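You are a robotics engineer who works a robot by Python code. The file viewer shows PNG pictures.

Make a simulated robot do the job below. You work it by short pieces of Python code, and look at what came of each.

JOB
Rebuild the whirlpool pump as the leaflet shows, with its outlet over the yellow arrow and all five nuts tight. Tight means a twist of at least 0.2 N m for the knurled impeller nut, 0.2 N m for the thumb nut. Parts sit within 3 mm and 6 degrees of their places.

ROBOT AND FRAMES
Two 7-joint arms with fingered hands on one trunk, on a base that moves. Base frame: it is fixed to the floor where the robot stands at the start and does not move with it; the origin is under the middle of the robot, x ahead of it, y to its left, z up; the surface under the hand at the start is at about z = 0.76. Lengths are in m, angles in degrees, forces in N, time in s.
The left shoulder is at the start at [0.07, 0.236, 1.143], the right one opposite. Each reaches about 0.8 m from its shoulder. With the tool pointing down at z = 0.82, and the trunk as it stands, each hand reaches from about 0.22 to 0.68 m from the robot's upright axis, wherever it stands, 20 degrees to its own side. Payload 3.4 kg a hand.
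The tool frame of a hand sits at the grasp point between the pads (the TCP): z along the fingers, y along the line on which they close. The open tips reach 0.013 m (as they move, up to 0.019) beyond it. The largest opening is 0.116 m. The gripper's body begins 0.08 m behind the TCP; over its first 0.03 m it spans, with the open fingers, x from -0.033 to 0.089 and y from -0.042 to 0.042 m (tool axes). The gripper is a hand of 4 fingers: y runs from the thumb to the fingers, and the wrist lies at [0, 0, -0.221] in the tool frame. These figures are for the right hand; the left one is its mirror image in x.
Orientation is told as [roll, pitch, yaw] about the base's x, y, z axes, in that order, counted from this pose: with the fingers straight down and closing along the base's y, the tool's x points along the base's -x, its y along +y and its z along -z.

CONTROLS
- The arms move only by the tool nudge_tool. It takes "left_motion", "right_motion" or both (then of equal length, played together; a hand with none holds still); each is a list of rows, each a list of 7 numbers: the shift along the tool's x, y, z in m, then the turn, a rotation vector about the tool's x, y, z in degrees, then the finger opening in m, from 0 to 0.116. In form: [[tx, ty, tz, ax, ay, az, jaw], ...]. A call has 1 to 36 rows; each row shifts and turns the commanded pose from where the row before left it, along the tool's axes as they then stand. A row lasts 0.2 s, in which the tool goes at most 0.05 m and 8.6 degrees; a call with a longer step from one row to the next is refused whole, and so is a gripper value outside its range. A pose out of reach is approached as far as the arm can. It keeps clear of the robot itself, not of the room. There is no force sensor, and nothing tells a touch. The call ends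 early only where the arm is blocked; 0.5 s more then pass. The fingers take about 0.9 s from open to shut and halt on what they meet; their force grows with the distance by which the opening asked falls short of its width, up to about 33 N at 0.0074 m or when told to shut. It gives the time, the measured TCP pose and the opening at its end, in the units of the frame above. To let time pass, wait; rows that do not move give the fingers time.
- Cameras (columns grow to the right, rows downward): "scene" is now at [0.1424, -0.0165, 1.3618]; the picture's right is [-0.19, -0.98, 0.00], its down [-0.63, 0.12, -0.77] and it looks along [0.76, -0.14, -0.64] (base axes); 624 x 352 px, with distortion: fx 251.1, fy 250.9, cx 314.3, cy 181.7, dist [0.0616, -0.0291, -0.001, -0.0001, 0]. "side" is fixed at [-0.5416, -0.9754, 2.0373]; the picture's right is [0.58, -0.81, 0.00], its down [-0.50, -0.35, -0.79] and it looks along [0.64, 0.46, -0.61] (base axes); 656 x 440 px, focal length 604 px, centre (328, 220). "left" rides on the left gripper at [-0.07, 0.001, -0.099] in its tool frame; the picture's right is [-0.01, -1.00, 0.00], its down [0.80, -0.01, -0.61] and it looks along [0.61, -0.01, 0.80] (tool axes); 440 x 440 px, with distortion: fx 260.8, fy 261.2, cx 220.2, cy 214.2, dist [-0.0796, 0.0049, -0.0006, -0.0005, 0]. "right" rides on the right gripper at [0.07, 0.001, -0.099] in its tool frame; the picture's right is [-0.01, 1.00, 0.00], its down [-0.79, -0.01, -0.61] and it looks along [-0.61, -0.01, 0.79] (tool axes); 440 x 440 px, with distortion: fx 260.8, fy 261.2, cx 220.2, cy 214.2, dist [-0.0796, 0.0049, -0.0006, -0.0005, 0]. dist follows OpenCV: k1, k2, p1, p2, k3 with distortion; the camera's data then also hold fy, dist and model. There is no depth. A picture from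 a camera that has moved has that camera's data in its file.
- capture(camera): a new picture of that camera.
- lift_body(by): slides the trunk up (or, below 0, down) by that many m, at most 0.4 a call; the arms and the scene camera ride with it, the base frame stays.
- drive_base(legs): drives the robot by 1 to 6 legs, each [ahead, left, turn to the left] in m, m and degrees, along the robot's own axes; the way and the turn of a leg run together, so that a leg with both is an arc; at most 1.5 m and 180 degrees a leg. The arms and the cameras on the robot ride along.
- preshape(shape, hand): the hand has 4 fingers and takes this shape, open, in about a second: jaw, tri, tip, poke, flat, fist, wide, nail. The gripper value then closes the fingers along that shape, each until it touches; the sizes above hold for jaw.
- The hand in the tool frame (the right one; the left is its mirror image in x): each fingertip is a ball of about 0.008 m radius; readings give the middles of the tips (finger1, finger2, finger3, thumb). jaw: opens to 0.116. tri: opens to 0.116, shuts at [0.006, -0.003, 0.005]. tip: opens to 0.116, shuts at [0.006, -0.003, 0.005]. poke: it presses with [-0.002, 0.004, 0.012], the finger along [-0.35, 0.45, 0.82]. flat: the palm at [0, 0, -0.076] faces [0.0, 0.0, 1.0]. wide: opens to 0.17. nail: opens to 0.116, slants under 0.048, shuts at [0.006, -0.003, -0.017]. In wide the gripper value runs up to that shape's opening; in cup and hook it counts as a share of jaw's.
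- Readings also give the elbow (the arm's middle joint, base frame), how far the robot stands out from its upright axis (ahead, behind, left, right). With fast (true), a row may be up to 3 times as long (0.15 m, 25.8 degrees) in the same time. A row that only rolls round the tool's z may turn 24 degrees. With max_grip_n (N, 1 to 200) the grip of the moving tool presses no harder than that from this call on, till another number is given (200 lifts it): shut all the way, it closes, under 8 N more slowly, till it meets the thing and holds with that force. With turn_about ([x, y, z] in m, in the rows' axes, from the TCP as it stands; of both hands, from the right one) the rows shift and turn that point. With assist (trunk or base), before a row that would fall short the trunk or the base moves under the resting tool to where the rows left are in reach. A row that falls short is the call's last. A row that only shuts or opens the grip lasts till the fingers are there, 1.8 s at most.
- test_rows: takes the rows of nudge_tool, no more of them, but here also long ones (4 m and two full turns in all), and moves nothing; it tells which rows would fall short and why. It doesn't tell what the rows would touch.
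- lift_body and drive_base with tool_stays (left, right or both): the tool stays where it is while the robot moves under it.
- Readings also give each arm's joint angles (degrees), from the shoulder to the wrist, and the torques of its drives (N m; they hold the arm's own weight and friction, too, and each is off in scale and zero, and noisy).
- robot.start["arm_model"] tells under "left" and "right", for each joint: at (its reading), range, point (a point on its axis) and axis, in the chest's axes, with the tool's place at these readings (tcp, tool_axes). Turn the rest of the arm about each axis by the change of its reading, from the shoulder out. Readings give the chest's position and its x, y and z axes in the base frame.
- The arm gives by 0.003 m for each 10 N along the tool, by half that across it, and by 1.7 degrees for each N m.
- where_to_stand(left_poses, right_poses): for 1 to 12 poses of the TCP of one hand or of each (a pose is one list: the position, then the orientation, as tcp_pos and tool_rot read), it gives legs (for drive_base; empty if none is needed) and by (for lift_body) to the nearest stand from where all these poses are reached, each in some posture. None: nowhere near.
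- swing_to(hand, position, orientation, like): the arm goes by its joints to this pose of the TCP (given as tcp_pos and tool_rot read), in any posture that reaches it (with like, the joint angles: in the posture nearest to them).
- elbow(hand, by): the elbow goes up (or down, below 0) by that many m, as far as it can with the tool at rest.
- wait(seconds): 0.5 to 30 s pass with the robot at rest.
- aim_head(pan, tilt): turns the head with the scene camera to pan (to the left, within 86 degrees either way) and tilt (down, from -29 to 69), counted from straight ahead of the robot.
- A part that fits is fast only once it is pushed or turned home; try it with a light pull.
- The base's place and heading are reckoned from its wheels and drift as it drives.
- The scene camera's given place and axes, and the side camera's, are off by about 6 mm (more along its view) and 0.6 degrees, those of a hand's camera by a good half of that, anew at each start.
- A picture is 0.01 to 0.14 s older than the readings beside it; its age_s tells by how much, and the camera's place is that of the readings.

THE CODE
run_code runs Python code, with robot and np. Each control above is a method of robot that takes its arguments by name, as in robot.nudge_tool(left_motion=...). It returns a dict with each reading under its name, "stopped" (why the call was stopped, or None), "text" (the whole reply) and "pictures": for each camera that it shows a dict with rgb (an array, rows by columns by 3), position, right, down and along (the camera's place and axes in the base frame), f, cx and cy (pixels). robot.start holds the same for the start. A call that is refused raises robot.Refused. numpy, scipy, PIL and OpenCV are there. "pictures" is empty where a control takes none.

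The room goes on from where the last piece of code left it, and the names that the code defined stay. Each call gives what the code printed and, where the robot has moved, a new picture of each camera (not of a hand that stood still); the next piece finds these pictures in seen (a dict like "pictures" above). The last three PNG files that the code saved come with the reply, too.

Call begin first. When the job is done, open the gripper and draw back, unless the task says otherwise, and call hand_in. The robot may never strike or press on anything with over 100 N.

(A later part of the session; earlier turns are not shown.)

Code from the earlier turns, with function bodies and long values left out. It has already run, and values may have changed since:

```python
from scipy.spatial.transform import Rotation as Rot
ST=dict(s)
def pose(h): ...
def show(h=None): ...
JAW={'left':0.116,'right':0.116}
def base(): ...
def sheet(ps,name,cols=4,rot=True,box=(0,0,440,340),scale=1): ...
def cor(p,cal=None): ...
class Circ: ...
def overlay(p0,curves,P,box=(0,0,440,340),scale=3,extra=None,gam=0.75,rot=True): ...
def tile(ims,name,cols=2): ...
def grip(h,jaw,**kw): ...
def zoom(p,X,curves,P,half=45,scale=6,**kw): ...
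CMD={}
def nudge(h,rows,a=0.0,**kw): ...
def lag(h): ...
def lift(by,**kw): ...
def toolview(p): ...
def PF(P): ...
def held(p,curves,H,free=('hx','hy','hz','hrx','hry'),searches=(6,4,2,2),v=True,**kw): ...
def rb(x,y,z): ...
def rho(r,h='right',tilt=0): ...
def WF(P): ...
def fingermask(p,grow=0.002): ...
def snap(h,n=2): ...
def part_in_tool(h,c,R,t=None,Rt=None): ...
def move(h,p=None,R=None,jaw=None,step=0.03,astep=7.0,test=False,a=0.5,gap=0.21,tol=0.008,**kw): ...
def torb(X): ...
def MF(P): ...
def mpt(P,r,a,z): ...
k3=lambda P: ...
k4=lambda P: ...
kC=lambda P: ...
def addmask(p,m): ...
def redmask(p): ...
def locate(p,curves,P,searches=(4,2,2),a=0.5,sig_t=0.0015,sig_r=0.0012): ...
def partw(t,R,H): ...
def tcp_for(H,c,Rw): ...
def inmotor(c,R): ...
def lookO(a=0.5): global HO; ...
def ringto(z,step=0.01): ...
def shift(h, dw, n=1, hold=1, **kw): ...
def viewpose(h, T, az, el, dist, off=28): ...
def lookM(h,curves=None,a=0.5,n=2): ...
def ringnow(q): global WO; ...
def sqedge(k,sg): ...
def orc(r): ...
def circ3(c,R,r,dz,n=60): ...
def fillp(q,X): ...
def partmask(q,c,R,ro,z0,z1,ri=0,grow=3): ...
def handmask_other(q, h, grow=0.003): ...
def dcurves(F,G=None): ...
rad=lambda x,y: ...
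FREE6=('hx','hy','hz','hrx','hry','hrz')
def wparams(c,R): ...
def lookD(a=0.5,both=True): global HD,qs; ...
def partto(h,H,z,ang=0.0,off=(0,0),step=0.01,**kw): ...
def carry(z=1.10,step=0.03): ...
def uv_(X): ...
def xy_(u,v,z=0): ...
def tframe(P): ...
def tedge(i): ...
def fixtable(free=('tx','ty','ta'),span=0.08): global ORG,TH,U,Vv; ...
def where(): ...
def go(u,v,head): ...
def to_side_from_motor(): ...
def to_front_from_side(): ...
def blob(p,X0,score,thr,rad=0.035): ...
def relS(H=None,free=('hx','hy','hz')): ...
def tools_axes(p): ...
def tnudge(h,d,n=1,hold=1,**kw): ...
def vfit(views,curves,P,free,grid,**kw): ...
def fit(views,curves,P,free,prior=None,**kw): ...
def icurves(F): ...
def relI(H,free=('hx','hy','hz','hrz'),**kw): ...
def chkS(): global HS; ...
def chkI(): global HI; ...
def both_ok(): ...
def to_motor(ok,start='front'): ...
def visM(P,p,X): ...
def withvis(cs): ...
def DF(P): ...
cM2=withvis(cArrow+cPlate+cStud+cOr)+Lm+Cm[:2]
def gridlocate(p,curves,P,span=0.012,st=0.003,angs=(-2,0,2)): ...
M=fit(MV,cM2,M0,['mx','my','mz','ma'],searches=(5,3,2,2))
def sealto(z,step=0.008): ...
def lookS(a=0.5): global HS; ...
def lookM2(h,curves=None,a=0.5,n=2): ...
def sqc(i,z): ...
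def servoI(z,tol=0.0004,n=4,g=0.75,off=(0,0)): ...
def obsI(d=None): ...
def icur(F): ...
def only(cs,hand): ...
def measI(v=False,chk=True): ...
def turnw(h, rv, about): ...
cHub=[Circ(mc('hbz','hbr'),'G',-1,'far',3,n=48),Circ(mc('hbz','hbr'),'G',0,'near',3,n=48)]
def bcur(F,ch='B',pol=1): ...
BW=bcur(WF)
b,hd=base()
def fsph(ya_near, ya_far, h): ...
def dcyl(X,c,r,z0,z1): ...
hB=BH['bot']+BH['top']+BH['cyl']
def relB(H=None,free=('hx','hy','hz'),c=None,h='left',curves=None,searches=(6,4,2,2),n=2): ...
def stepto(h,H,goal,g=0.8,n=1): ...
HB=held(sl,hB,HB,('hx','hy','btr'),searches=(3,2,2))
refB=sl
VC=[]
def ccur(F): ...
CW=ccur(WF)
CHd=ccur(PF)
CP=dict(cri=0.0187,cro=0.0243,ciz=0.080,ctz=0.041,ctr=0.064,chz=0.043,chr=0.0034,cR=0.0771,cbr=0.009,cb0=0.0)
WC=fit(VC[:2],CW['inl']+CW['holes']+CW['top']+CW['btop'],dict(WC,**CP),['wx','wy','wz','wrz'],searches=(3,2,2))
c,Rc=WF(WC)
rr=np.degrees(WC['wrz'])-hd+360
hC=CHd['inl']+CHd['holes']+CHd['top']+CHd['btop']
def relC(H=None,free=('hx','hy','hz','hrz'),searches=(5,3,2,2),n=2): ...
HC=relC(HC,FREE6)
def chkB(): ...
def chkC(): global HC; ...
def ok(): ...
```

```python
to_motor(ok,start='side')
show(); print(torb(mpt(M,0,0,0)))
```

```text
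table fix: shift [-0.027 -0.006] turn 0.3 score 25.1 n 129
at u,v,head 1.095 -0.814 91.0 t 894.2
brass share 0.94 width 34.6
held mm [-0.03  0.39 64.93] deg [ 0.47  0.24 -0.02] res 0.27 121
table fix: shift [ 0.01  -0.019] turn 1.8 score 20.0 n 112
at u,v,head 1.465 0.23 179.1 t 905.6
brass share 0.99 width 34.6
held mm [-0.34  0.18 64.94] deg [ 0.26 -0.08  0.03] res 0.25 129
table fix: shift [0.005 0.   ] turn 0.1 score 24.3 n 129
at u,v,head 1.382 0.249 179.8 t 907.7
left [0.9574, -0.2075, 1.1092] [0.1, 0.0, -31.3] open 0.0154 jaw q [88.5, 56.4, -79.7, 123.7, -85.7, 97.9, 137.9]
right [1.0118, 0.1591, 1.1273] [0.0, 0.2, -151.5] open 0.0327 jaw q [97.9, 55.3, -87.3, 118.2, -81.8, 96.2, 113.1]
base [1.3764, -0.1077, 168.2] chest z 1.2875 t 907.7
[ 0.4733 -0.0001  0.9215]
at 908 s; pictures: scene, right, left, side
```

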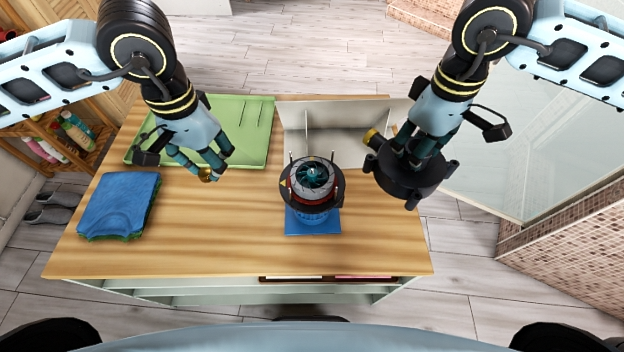

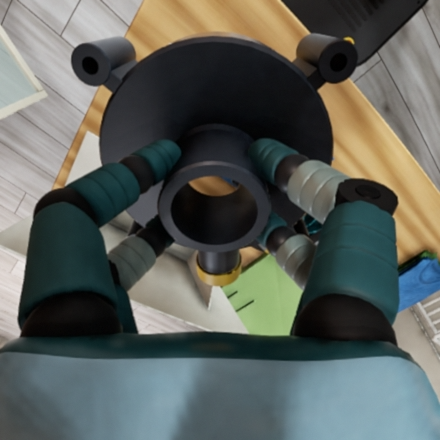

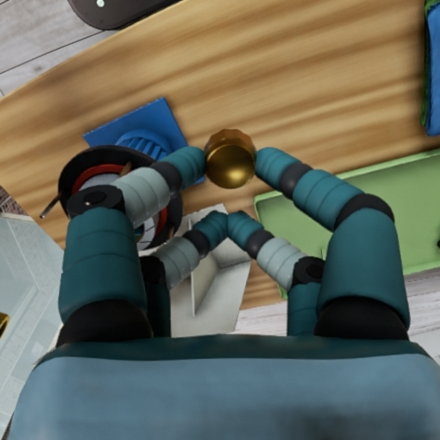

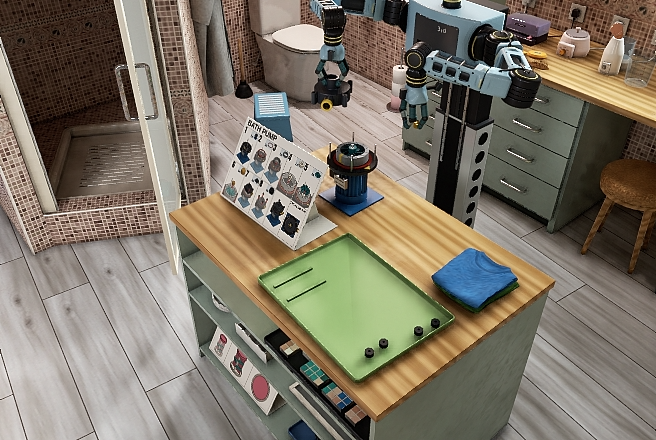

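```python
hd=base()[1]
move('right',rb(0.36,-0.33,1.13),rho(25),step=0.015,astep=4); chkC()
HB['hx']=-0.01915
def snapB(n=2):
    p=snap('left',n); q=cor(p); t,R=pose('left'); c,Rw=partw(t,R,HB)
    p['mask0']=p['mask']; p['mask']=p['mask']|partmask(q,c,Rw,0.013,0,0.016); return p
MV=[]
for r_ in (110,185):
    R=rho(r_,'left'); move('left',mpt(M,0,0,0.115)-R@[HB['hx'],HB['hy'],0],R,step=0.015,astep=5); MV.append(snapB())
M0=gridlocate(MV[0],cM2,M,st=0.002); M=fit(MV,cM2,M0,['mx','my','mz','ma'],searches=(5,3,2,2)); o,Rm=MF(M); print(torb(o),np.degrees(M['ma'])-hd)
tile([overlay(v,cM2,M,box=(70,0,370,260),scale=2.5) for v in MV],'a.png',2)
print([ (k,ST[k]) for k in ST if 'allow' in k])
for h in ('left','right'): print(h,[j['range'] for j in robot.start['arm_model'][h]['joints']] if 'joints' in robot.start['arm_model'][h] else robot.start['arm_model'][h])
```

```text
held mm [ 0.1   0.4  64.99] deg [0.53 0.41 0.04] res 0.24 126
n 455 med 0.263 per view [0.24, 0.28]
{'mx': 0.9128, 'my': -0.0107, 'mz': 0.9216, 'ma': 2.9797}
[ 0.4737 -0.0001  0.9216] 2.526458673628383
[("left joints allow a turn about the tool's z of", [330.0, -10.0]), ("right joints allow a turn about the tool's z of", [60.0, -270.0])]
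left {'at': [93.54, 53.1, -65.23, 108.68, -78.4, 115.2, -31.35], 'range': [[-66.0, 170.0], [-23.0, 147.0], [-147.0, 147.0], [2.0, 144.0], [-164.0, 164.0], [-115.0, 115.0], [-172.0, 172.0]], 'point': [[0.0666, 0.169, 0.0003], [0.0666, 0.2359, 0.0003], [0.1158, 0.3015, 0.0035], [0.2505, 0.4389, 0.0243], [0.3187, 0.3806, 0.0712], [0.4155, 0.2211, 0.1595], [0.4157, 0.2211, 0.1045]], 'axis': [[0.0, -1.0, -0.0002], [-0.0647, -0.0002, 0.9979], [-0.5992, -0.7996, -0.039], [0.393, -0.2514, -0.8845], [-0.4687, 0.7728, -0.4279], [0.854, 0.5203, 0.0042], [-0.0049, -0.0001, 1.0]], 'slides': [False, False, False, False, False, False, False], 'tcp': [0.4165, 0.2211, -0.0619], 'tool_axes': [[-1.0, -0.0001, -0.0049], [-0.0001, 1.0, 0.0001], [0.0049, 0.0001, -1.0]]}
right {'at': [87.06, 38.7, -62.87, 91.34, -92.0, 115.25, 141.61], 'range': [[-66.0, 170.0], [-23.0, 147.0], [-147.0, 147.0], [2.0, 144.0], [-164.0, 164.0], [-115.0, 115.0], [-172.0, 172.0]], 'point': [[0.0666, -0.1694, 0.0003], [0.0666, -0.2363, 0.0002], [0.1306, -0.2876, -0.0029], [0.2964, -0.3874, 0.0022], [0.3735, -0.336, 0.0431], [0.4889, -0.1897, 0.1317], [0.4892, -0.1897, 0.0767]], 'axis': [[0.0, -1.0, -0.0002], [-0.0484, 0.0002, -0.9988], [0.7795, -0.6253, -0.0379], [-0.2417, -0.356, 0.9027], [0.5595, 0.7089, 0.4295], [-0.7839, 0.6209, -0.0037], [0.0049, 0.0001, -1.0]], 'slides': [False, False, False, False, False, False, False], 'tcp': [0.49, -0.1897, -0.0897], 'tool_axes': [[-1.0, -0.0001, -0.0049], [-0.0001, 1.0, 0.0001], [0.0049, 0.0001, -1.0]]}
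at 920 s; pictures: scene, right, left, side, a.png
```

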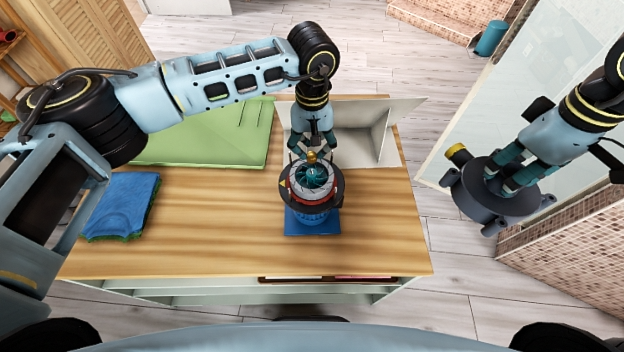

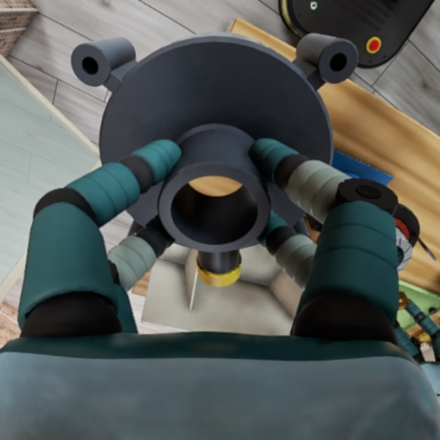

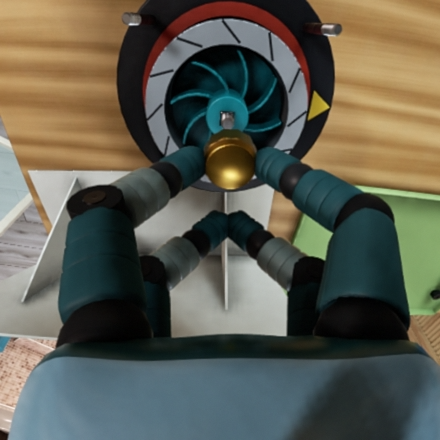

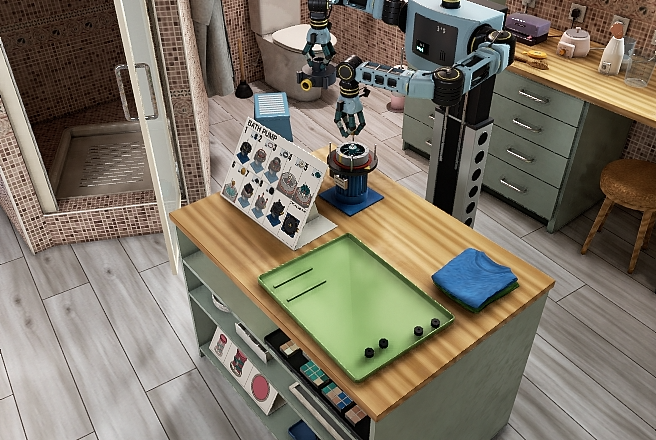

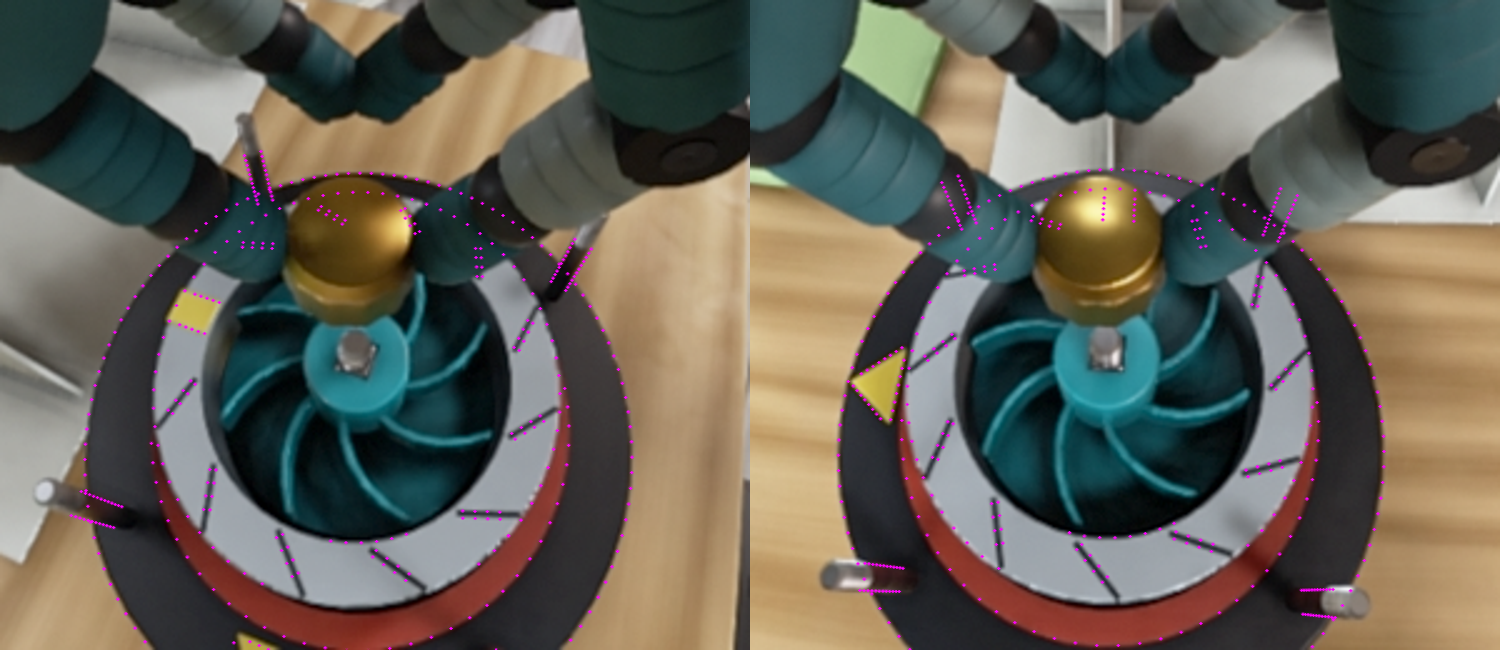

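```python
def getrho(h,R=None):
    R=pose(h)[1] if R is None else R
    r=np.degrees(np.arctan2(-R[1,0],-R[0,0]))-base()[1]; return (r+145)%360-145 if h=='left' else (r+30)%360-30
def tq(h): return np.array(ST[h+'_joint torques'])
def measB(v=True):
    p=snapB(); t,R=locate(p,cM2,M,a=0.0); c,Rw=partw(t,R,HB); d,tl,an=inmotor(c,Rw); ez=Rm.T@Rw[:,2]
    ck=inmotor(*partw(*CMD['left'],HB))[0]
    if v: print('rho %.0f'%getrho('left'),'nut',np.round(d*1e3,2),'cmd',np.round(ck*1e3,1),'axis',np.round(np.degrees(ez[:2]),1),'res',round(locate.m,2),'tq7',tq('left')[6],'rotlag',lag('left')[1][2])
    measB.p=p; measB.q=locate.q; measB.ck=ck; return d
def spin(h,deg,about,dz=0.0,dxy=None,step=12,hold=1,**kw):
    # turn about the tool's z (positive = clockwise from above) round the point 'about'; dz along the tool's z in all
    n=max(1,int(np.ceil(abs(deg)/step))); rows=[]; R=CMD[h][1]
    for i in range(n):
        d=np.array([0,0,dz/n])+(R.T@np.array([dxy[0],dxy[1],0])/n if dxy is not None else 0)
        rows.append([*d,0,0,deg/n,JAW[h]]); R=R@Rot.from_euler('z',deg/n,degrees=True).as_matrix()
    return nudge(h,rows+[[0,0,0,0,0,0,JAW[h]]]*hold,turn_about=[float(x) for x in about],**kw)
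AB=[HB['hx'],HB['hy'],0.005]
R=rho(183,'left'); t,_=tcp_for(HB,mpt(M,0,0,0.068),R@PF(HB)[1]); move('left',t,R,step=0.01,a=0)
LOG=[]
d=measB(); LOG.append((getrho('left'),d-measB.ck))
for i in range(6):
    print(robot.test_rows(left_motion=[[0,0,0,0,0,50,0]])['text'][:60]) if i==5 else None
    r=spin('left',50,AB,step=8.4); assert not r.get('stopped'), r['text']
    d=measB(); LOG.append((getrho('left'),d-measB.ck))
show()
```

```text
rho 183 nut [-0.14 -0.64 67.78] cmd [ 0.  0. 68.] axis [-0.1 -0.1] res 0.22 tq7 -0.02 rotlag 0.1
rho 133 nut [ 0.71  0.99 67.05] cmd [ 0.  0. 68.] axis [-0.3 -0. ] res 0.19 tq7 -0.06 rotlag 0.1
rho 83 nut [ 0.65  0.2  67.21] cmd [ 0.  0. 68.] axis [-0.  -0.1] res 0.21 tq7 -0.09 rotlag -0.1
rho 33 nut [ 1.62 -0.22 67.98] cmd [ 0.  0. 68.] axis [-0.4 -0.2] res 0.22 tq7 0.0 rotlag 0.0
rho -17 nut [ 0.76 -0.62 68.27] cmd [ 0.  0. 68.] axis [-0.1  0.2] res 0.18 tq7 0.0 rotlag 0.1
rho -67 nut [ 0.96  0.01 68.44] cmd [ 0.  0. 68.] axis [-0.3 -0.2] res 0.15 tq7 -0.01 rotlag 0.2
every row is in reach
left fingertips at the last pose, as n
rho -117 nut [ 1.34 -0.39 69.  ] cmd [ 0.  0. 68.] axis [-0.  -0.1] res 0.17 tq7 0.01 rotlag 0.0
left [0.8995, -0.025, 1.0043] [0.0, 0.2, 51.2] open 0.0153 jaw q [85.8, 16.1, -95.1, 83.8, -93.6, 83.3, -139.0]
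right [1.0928, 0.2882, 1.1298] [-0.3, -0.2, -166.6] open 0.0328 jaw q [96.9, 86.9, -83.9, 128.3, -82.0, 99.8, 106.9]
base [1.3764, -0.1077, 168.2] chest z 1.287 t 933.8
at 934 s; pictures: scene, left, side
```

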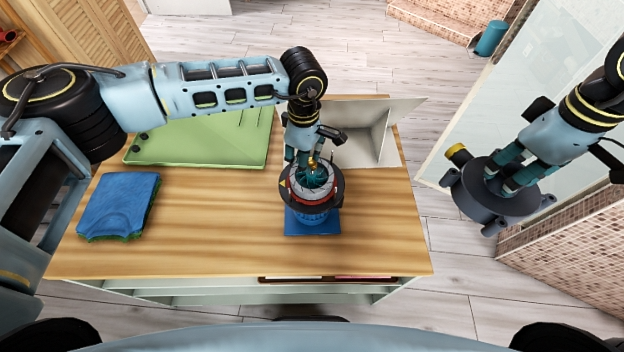

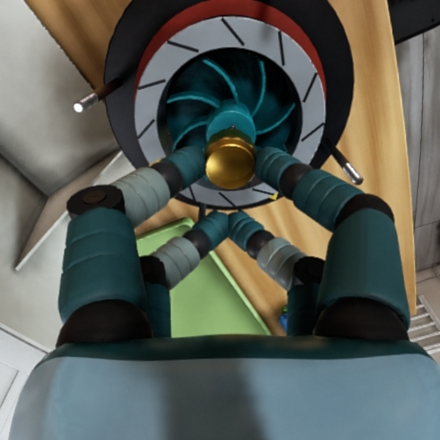

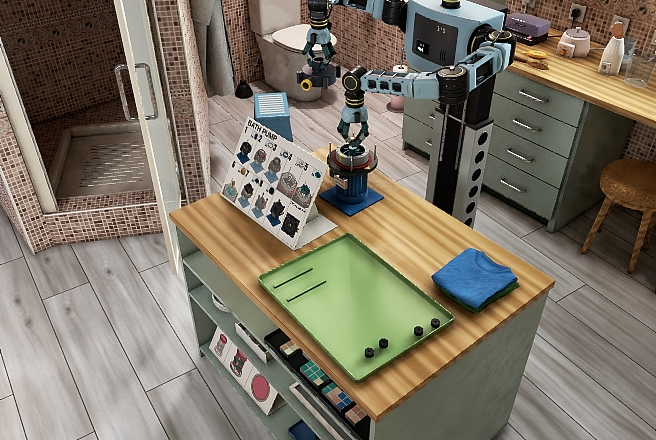

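```python
spin('left',-300,AB,step=8.4)
def nutpix(p):
    H=held(dict(p,mask=fingermask(p,grow=-0.001)),hB,HB,('hx','hy'),searches=(3,2,2),v=False); return np.round([(H['hx']-HB['hx'])*1e3,(H['hy']-HB['hy'])*1e3],1)
def servoB(z,tol=0.0004,n=5,g=0.6):
    for i in range(n):
        d=measB(); e=np.array([0,0,z])-d
        if np.linalg.norm(e[:2])<tol and abs(e[2])<0.0008: return d
        shift('left',Rm@(e*[g,g,0.9]))
    return measB()
d=servoB(0.0622); print(nutpix(measB.p))
for i in range(4):
    z0=d[2]; shift('left',Rm@np.array([-0.4*d[0],-0.4*d[1],-0.0015])); d=measB(); print('   ',nutpix(measB.p),tq('left'))
    if d[2]-measB.ck[2]>0.0016: break
sheet([refB,measB.p],'a.png',cols=2,box=(170,80,290,220),scale=4)
```

```text
rho 183 nut [ 1.17 -0.33 67.29] cmd [ 0.  0. 68.] axis [-0.1  0.1] res 0.22 tq7 -0.08 rotlag -0.0
rho 183 nut [-0.51  0.54 63.35] cmd [-0.7  0.2 63.4] axis [-0.1  0.1] res 0.23 tq7 -0.06 rotlag -0.0
rho 183 nut [-0.23  0.34 62.49] cmd [-0.4 -0.1 62.4] axis [-0.1  0.1] res 0.23 tq7 -0.08 rotlag -0.0
rho 183 nut [ 0.17  0.12 62.62] cmd [-0.3 -0.3 62.1] axis [-0.1  0.1] res 0.21 tq7 -0.04 rotlag -0.0
[ 0.2 -0.6]
rho 183 nut [ 1.63 -0.21 59.96] cmd [-0.3 -0.4 60.6] axis [-0.1  0.1] res 0.22 tq7 -0.04 rotlag -0.0
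    [ 0.2 -0.5] [12.72 -0.45  5.87  1.64 -0.05 -0.08 -0.04]
rho 183 nut [ 0.24 -0.65 59.03] cmd [-1.  -0.3 59.1] axis [-0.1  0.1] res 0.21 tq7 -0.05 rotlag -0.0
    [ 0.3 -0.6] [12.89 -0.28  5.65  1.74  0.02 -0.09 -0.05]
rho 183 nut [-0.51 -0.77 58.12] cmd [-1.1 -0.  57.6] axis [-0.1  0.1] res 0.23 tq7 -0.05 rotlag -0.0
    [ 0.2 -0.6] [12.95 -0.17  5.7   1.54 -0.01 -0.08 -0.05]
rho 183 nut [ 0.81  0.1  56.36] cmd [-0.9  0.3 56.1] axis [-0.   0.1] res 0.23 tq7 -0.08 rotlag -0.0
    [-0.1 -0.1] [13.18  1.02  5.56  1.67 -0.24  0.14 -0.08]
at 950 s; pictures: scene, left, side, a.png
```

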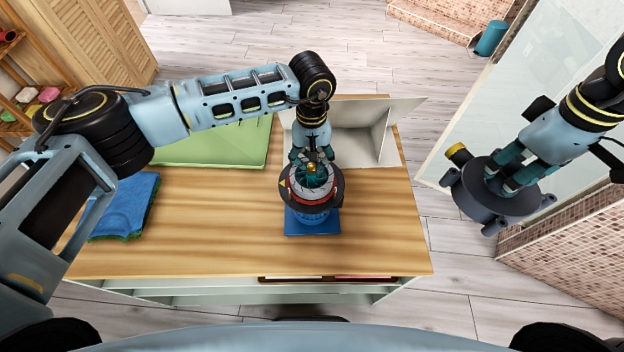

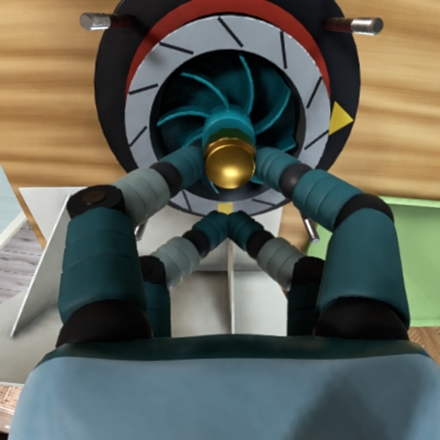

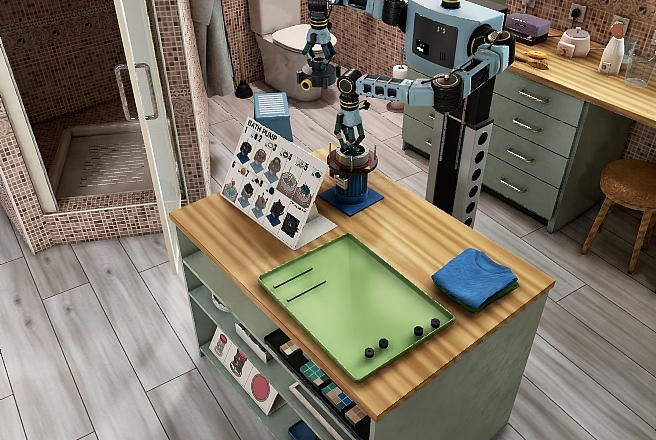

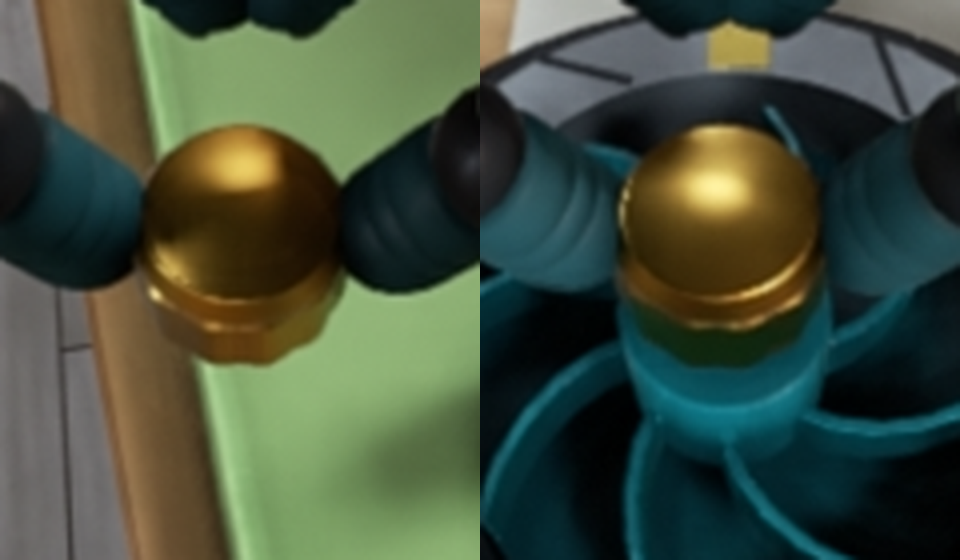

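```python
for i in range(4):
    z0=d[2]; shift('left',Rm@np.array([-0.3*d[0],-0.3*d[1],-0.001])); d=measB(); print('   ',nutpix(measB.p),tq('left'))
    if d[2]-measB.ck[2]>0.0014 or tq('left')[0]<11.3: break
sheet([refB,measB.p],'a.png',cols=2,box=(170,80,290,220),scale=4)
```

```text
rho 183 nut [ 0.55  0.01 55.08] cmd [-1.1  0.2 55.1] axis [-0.   0.1] res 0.22 tq7 -0.05 rotlag -0.0
    [-0.  -0.2] [12.68 -0.35  5.77  1.63 -0.08 -0.07 -0.05]
rho 183 nut [-0.27 -0.16 53.09] cmd [-1.3  0.2 54.1] axis [-0.1  0.2] res 0.25 tq7 -0.03 rotlag -0.0
    [ 0. -0.] [13.06  0.02  5.95  1.78 -0.07 -0.09 -0.03]
rho 183 nut [-0.13 -0.23 53.08] cmd [-1.2  0.3 53.1] axis [-0.1  0.1] res 0.26 tq7 -0.05 rotlag -0.0
    [-0.1 -0.1] [13.33 -0.41  6.09  1.42 -0.15 -0.25 -0.05]
rho 183 nut [-0.13 -0.27 52.73] cmd [-1.2  0.4 52.1] axis [-0.   0.1] res 0.24 tq7 -0.09 rotlag -0.0
    [ 0.1 -0. ] [12.33 -0.64  5.37  1.36 -0.12 -0.31 -0.09]
at 954 s; pictures: scene, left, side, a.png
```

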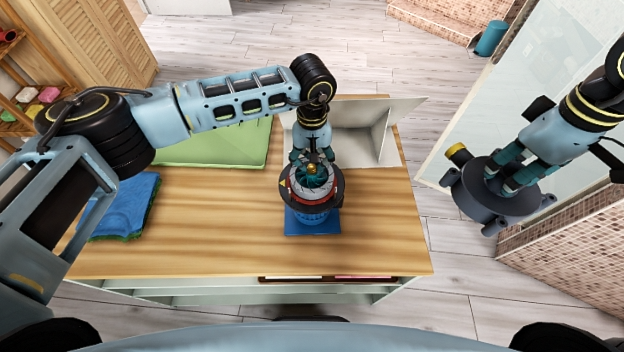

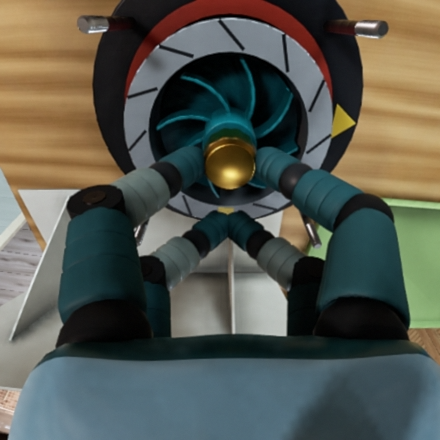

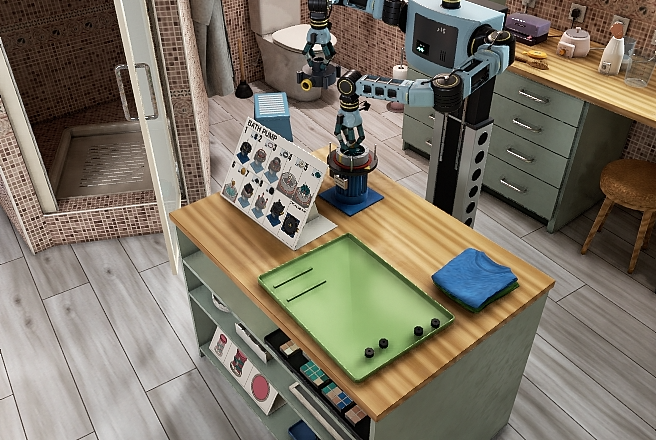

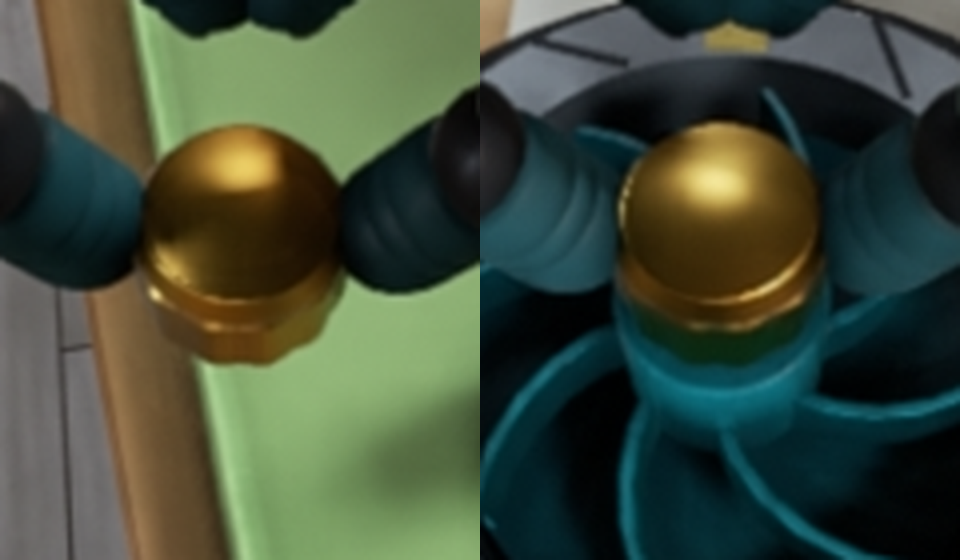

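```python
shift('left',[0,0,-0.0008]); d=measB(); print('   ',tq('left'))
def cdxy(goal):  # world shift that brings the commanded nut axis to goal (motor frame xy)
    ck=inmotor(*partw(*CMD['left'],HB))[0]; return (Rm@np.array([goal[0]-ck[0],goal[1]-ck[1],0]))[:2]
PS=[]
for i in range(6):
    r=spin('left',50,AB,dz=0.00017,dxy=cdxy([-0.0009,0.0001]),step=8.4); assert not r.get('stopped'), r['text']
    d=measB(); print('   ',tq('left')); PS.append(measB.p)
    if abs(tq('left')[6])>0.25: break
sheet(PS,'a.png',cols=3,box=(170,80,290,220),scale=3.5)
```

```text
rho 183 nut [-0.27 -0.07 52.53] cmd [-1.2  0.4 51.3] axis [-0.1  0.2] res 0.26 tq7 -0.02 rotlag -0.0
    [11.44  0.73  4.55  1.29 -0.28  0.07 -0.02]
rho 133 nut [-0.21  0.03 52.26] cmd [-0.9  0.1 51.1] axis [ 0.2 -0.3] res 0.19 tq7 -0.04 rotlag 0.4
    [11.69 -0.42  5.13  1.65 -0.1  -0.27 -0.04]
rho 83 nut [-0.29  0.2  51.96] cmd [-0.9  0.1 51. ] axis [-0.1 -0.3] res 0.25 tq7 -0.02 rotlag 0.1
    [10.87 -0.87  4.76  1.89  0.48  0.2  -0.02]
rho 33 nut [-0.07  0.3  51.64] cmd [-0.9  0.1 50.8] axis [-0.5 -0.3] res 0.21 tq7 -0.02 rotlag -0.2
    [ 9.84  0.37  3.9   1.26  0.17  0.39 -0.02]
rho -17 nut [-0.19  0.17 51.76] cmd [-0.9  0.1 50.6] axis [-0.6 -0. ] res 0.19 tq7 -0.06 rotlag 0.0
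    [10.52 -0.56  5.31  1.61  0.37 -0.15 -0.06]
rho -67 nut [ 0.01 -0.04 51.82] cmd [-0.9  0.1 50.5] axis [-0.3 -0.2] res 0.18 tq7 -0.02 rotlag -0.0
    [12.35  0.    6.37  0.68 -0.14 -0.18 -0.02]
rho -116 nut [ 0.01 -0.16 51.17] cmd [-0.9  0.1 50.3] axis [-0.   0.2] res 0.17 tq7 -0.05 rotlag 0.5
    [11.46 -0.05  5.15  1.57  0.29 -0.04 -0.05]
at 967 s; pictures: scene, left, side, a.png
```

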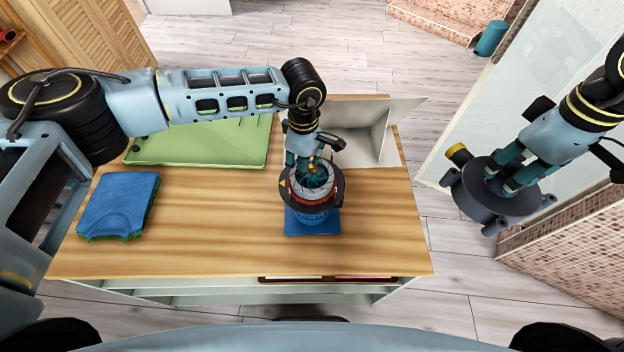

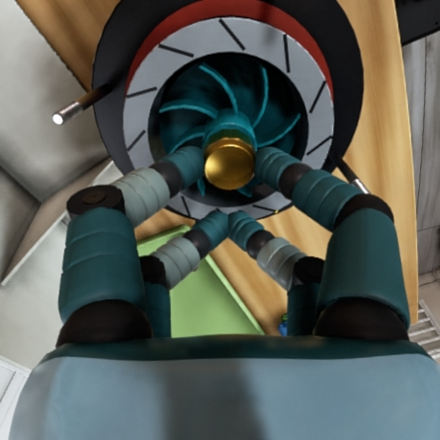

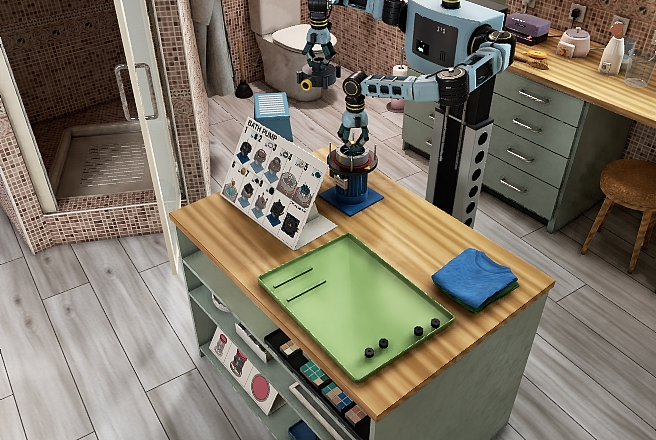

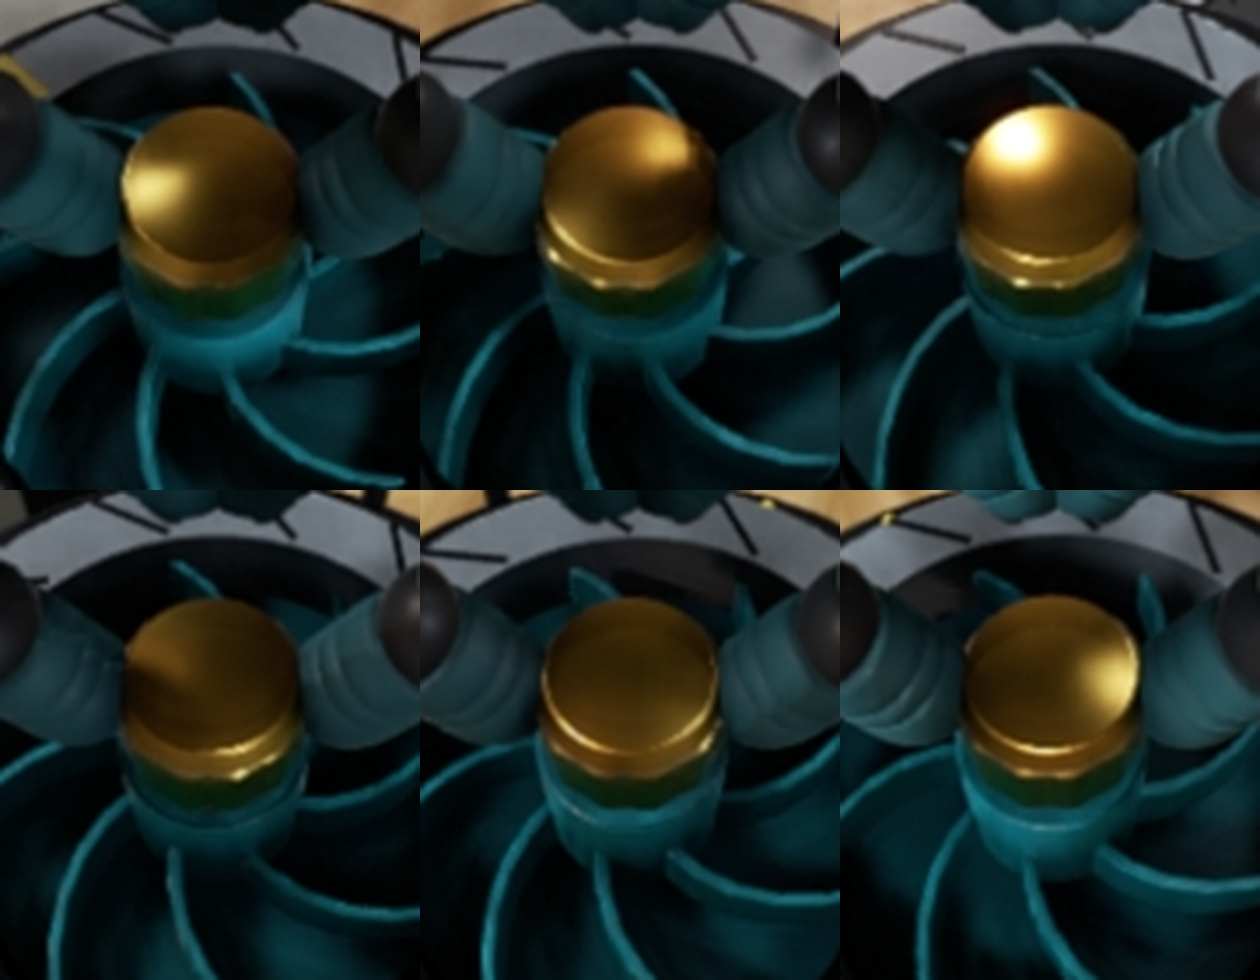

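```python
shift('left',[0,0,0.0028]); d=measB(); print('   ',tq('left'))
assert d[2]<0.0523,'nut not on the thread'
shift('left',[0,0,-0.0018])
grip('left',0.036); nudge('left',[[0,0,0,0,0,0,0.036]])
spin('left',-300,AB,step=8.4); d=measB(); 
p=measB.p
WBn=dict(M,**{k:HB[k] for k in('br','bh','bt','btr')},**wparams(mpt(M,0,0,0.051),Rm))
tile([zoom(measB.q,mpt(M,0,0,0.056),[],WBn,half=50,scale=7),zoom(measB.q,mpt(M,0,0,0.056),BW['bot']+BW['top']+BW['topn']+cHub[1:],WBn,half=50,scale=7)],'a.png',2)
```

```text
rho -117 nut [ 0.25 -0.07 52.24] cmd [-0.9  0.1 53.1] axis [-0.1 -0.1] res 0.18 tq7 -0.04 rotlag 0.4
    [15.67 -0.19  8.18  0.86 -0.12 -0.32 -0.04]
rho 183 nut [ 0.01 -0.57 52.33] cmd [-0.9  0.1 51.3] axis [0.1 0.1] res 0.21 tq7 -0.04 rotlag 0.1
at 981 s; pictures: scene, left, side, a.png
```

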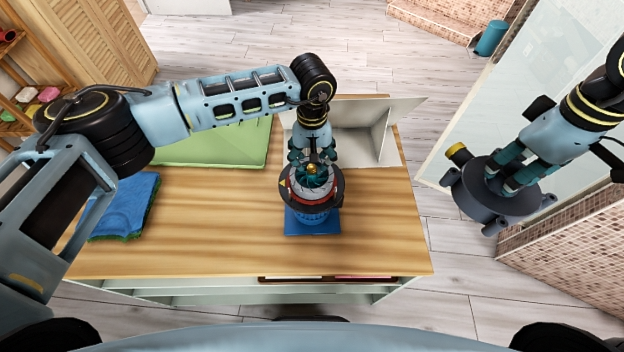

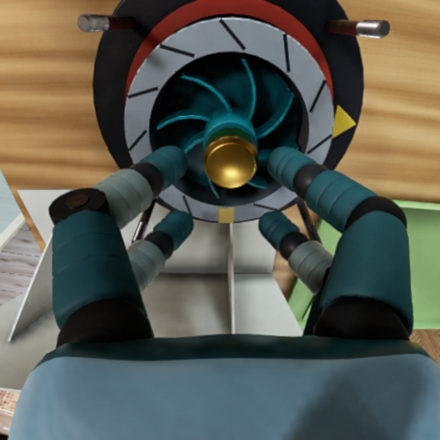

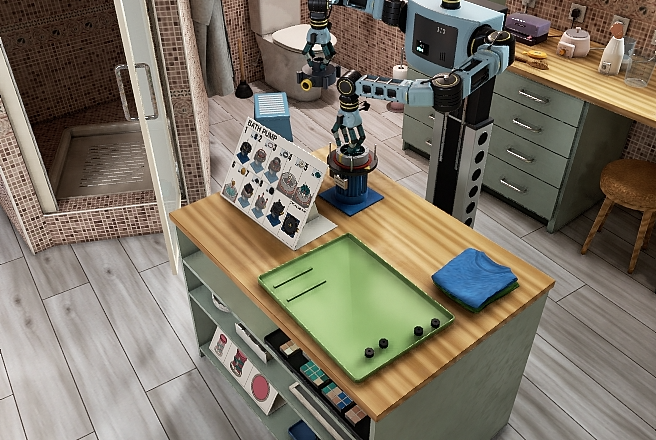

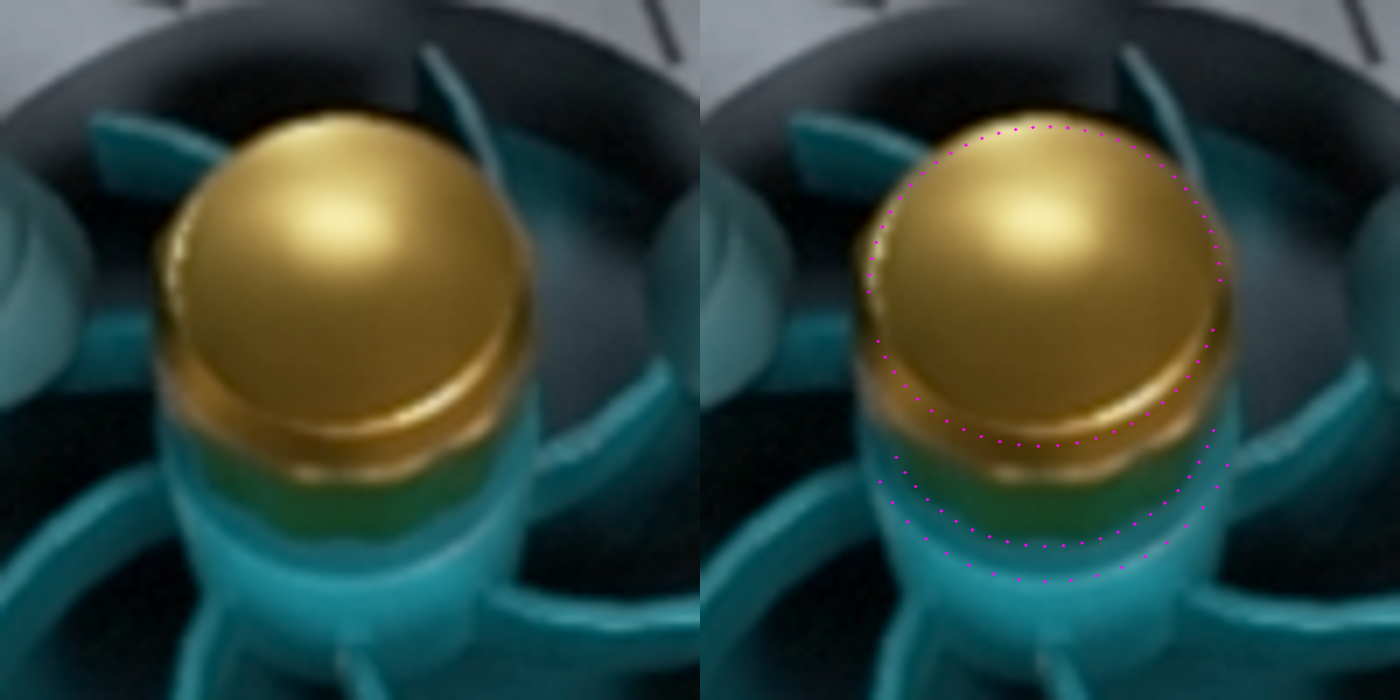

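```python
def strokeB(total=300,seg=50,lim=0.2,feed=0.00125,N=22):
    grip('left',0.0,max_grip_n=N); nudge('left',[[0,0,0,0,0,0,0]])
    d=measB(); print('   ',tq('left')); done=0; PS=[measB.p]
    while done<total-1:
        r=spin('left',seg,AB,dz=feed*seg/360,dxy=cdxy([-0.0007,0.0001]),step=8.4); assert not r.get('stopped'), r['text']
        done+=seg; d=measB(); print('   ',tq('left')); PS.append(measB.p)
        if abs(tq('left')[6]+0.04)>lim: break
    strokeB.PS=PS; return done
done=strokeB()
sheet(strokeB.PS[::2],'a.png',cols=4,box=(170,80,290,220),scale=3)
```

```text
rho 183 nut [ 0.09 -0.5  51.72] cmd [-0.9  0.1 51.3] axis [0.1 0.1] res 0.23 tq7 -0.03 rotlag 0.1
    [13.02  0.43  6.18  1.89 -0.04 -0.11 -0.03]
rho 133 nut [-0.36 -0.35 51.3 ] cmd [-0.7  0.1 51.1] axis [-0. -0.] res 0.19 tq7 -0.01 rotlag 0.0
    [12.16 -0.24  5.71  2.06  0.27  0.07 -0.01]
rho 83 nut [-0.54  0.1  51.22] cmd [-0.7  0.1 51. ] axis [0.1 0.1] res 0.24 tq7 -0.05 rotlag -0.3
    [12.55  0.99  5.29  1.26 -0.05  0.58 -0.05]
rho 33 nut [-0.32  0.46 51.54] cmd [-0.7  0.1 50.8] axis [-0.2 -0.1] res 0.19 tq7 -0.01 rotlag 0.2
    [13.1   1.22  6.45  0.91 -0.38  0.31 -0.01]
rho -17 nut [-0.16  0.75 51.93] cmd [-0.7  0.1 50.6] axis [-0.  -0.2] res 0.2 tq7 -0.06 rotlag 0.3
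    [14.65 -0.42  8.01  0.93 -0.34 -0.24 -0.06]
rho -67 nut [ 0.46  0.36 51.96] cmd [-0.7  0.1 50.4] axis [-0.  -0.1] res 0.15 tq7 -0.11 rotlag 0.0
    [14.87  0.37  8.72  1.01 -0.08 -0.54 -0.11]
rho -117 nut [ 0.52 -0.22 51.38] cmd [-0.7  0.1 50.3] axis [0.1 0.2] res 0.19 tq7 -0.1 rotlag 0.2
    [13.83  1.45  6.19  1.59  0.14  0.55 -0.1 ]
at 996 s; pictures: scene, left, side, a.png
```

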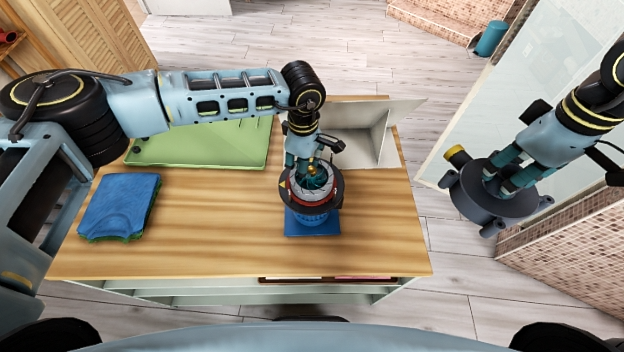

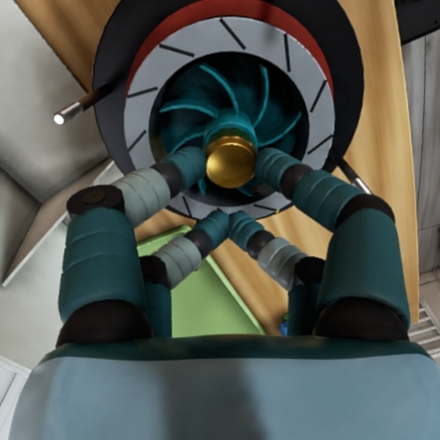

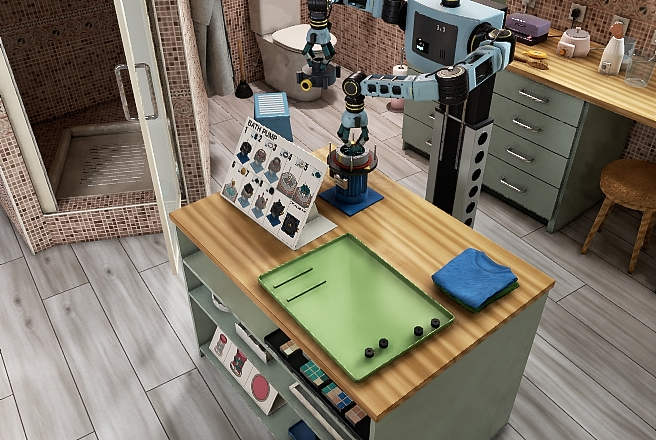

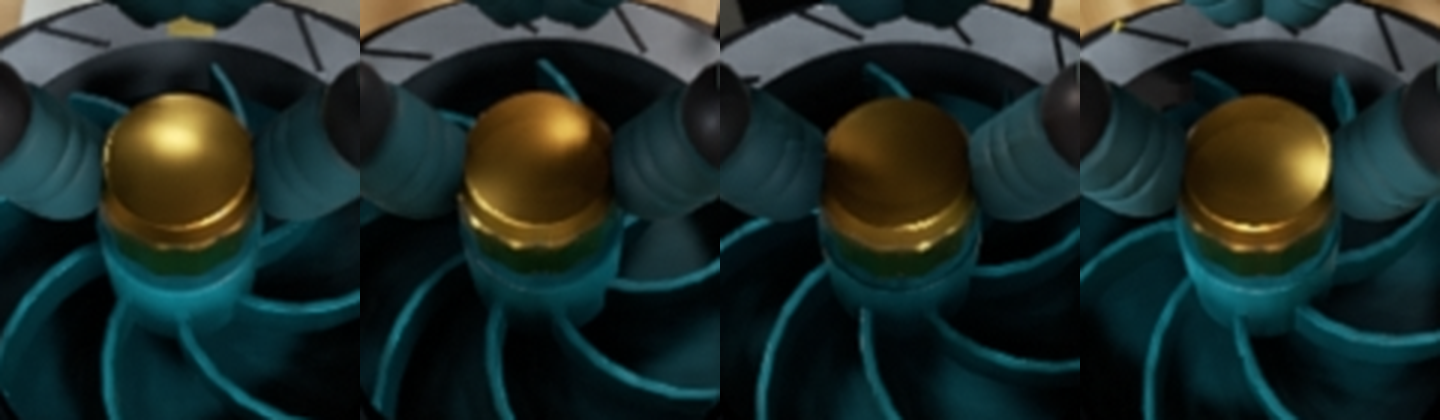

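```python
ZE=lambda r: np.interp(r,[-117,-67,-17,33,83,133,183],[1.0,0.6,0.4,0,-0.6,-0.7,-0.1])*1e-3
cBtop=[Circ(lambda P,p:(WF(P)[0]+[0,0,P['bt']],P['btr'],np.eye(3)),'R',-1,'far',3,n=60)]
def nutz():
    global WBn
    p=snap('left',3); p0=dict(p); q=cor(p); p['mask']=p['mask']|partmask(q,mpt(M,0,0,WBn['wz']-M['mz']),Rm,0.013,0,0.016); locate(p,cM2,M,a=0); q=dict(locate.q,mask=p0['mask'])
    WBn=fit([q],cBtop,WBn,['wz'],searches=(3,2,2),verbose=False); nutz.q=q
    print('nut bottom at %.2f'%((WBn['wz']-M['mz'])*1e3)); return WBn['wz']-M['mz']
def rewindB(done):
    grip('left',0.036); nudge('left',[[0,0,0,0,0,0,0.036]]); spin('left',-done,AB,step=8.4)
def strokeB(z,total=300,seg=50,lim=0.2,feed=0.0015,N=22):
    ck=inmotor(*partw(*CMD['left'],HB))[0]; r0=getrho('left'); shift('left',Rm@np.array([-0.0007-ck[0],0.0003-ck[1],z-ZE(r0)-ck[2]]))
    grip('left',0.0,max_grip_n=N); nudge('left',[[0,0,0,0,0,0,0]])
    d=measB(); print('   ',tq('left')); done=0; PS=[measB.p]
    while done<total-1:
        r0=getrho('left')
        r=spin('left',seg,AB,dz=feed*seg/360+ZE(r0-seg)-ZE(r0),dxy=cdxy([-0.0007,0.0001]),step=8.4); assert not r.get('stopped'), r['text']
        done+=seg; d=measB(); print('   ',tq('left')); PS.append(measB.p)
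        if abs(tq('left')[6]+0.04)>lim: break
    strokeB.PS=PS; return done
rewindB(done); z=nutz()
a=zoom(nutz.q,mpt(M,0,0,0.056),BW['bot']+cBtop+cHub[1:],WBn,half=50,scale=6)
assert 0.049<z<0.0525
done=strokeB(z-0.0004)
tile([a],'a.png',1); sheet(strokeB.PS[-4:],'b.png',cols=4,box=(170,80,290,220),scale=3)
```

```text
nut bottom at 51.10
rho 183 nut [-1.21  0.23 51.66] cmd [-0.7  0.3 50.8] axis [-0.2 -0.2] res 0.25 tq7 0.02 rotlag 0.1
    [13.66 -0.03  6.47  1.91 -0.15 -0.26  0.02]
rho 133 nut [-0.32  0.66 51.66] cmd [-0.7  0.1 51.2] axis [-0.1 -0. ] res 0.18 tq7 -0.08 rotlag -0.1
    [15.15 -1.21  7.58  1.65 -0.39 -0.74 -0.08]
rho 83 nut [ 0.24  0.58 51.62] cmd [-0.7  0.1 50.9] axis [ 0.1 -0.1] res 0.24 tq7 -0.08 rotlag 0.1
    [13.6  -2.08  7.3   2.52  0.3  -0.59 -0.08]
rho 33 nut [ 0.54  0.28 51.82] cmd [-0.7  0.1 50.1] axis [-0.4  0. ] res 0.23 tq7 -0.07 rotlag 0.1
    [12.49 -1.38  7.27  2.19  0.42  0.04 -0.07]
rho -17 nut [ 0.31  0.17 51.78] cmd [-0.7  0.1 49.5] axis [-0.4  0. ] res 0.19 tq7 -0.08 rotlag 0.1
    [13.34  0.58  6.61  2.16  0.2   0.29 -0.08]
rho -67 nut [ 0.25 -0.24 51.54] cmd [-0.7  0.1 49.1] axis [-0.1  0. ] res 0.19 tq7 -0.04 rotlag 0.0
    [13.9   0.99  6.56  0.79 -0.29  0.49 -0.04]
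rho -117 nut [ 0.19 -0.56 51.07] cmd [-0.7  0.1 48.4] axis [-0.  0.] res 0.19 tq7 0.0 rotlag -0.0
    [13.05  0.98  6.8   0.57 -0.31 -0.33  0.  ]
at 1025 s; pictures: scene, side, a.png, b.png
```

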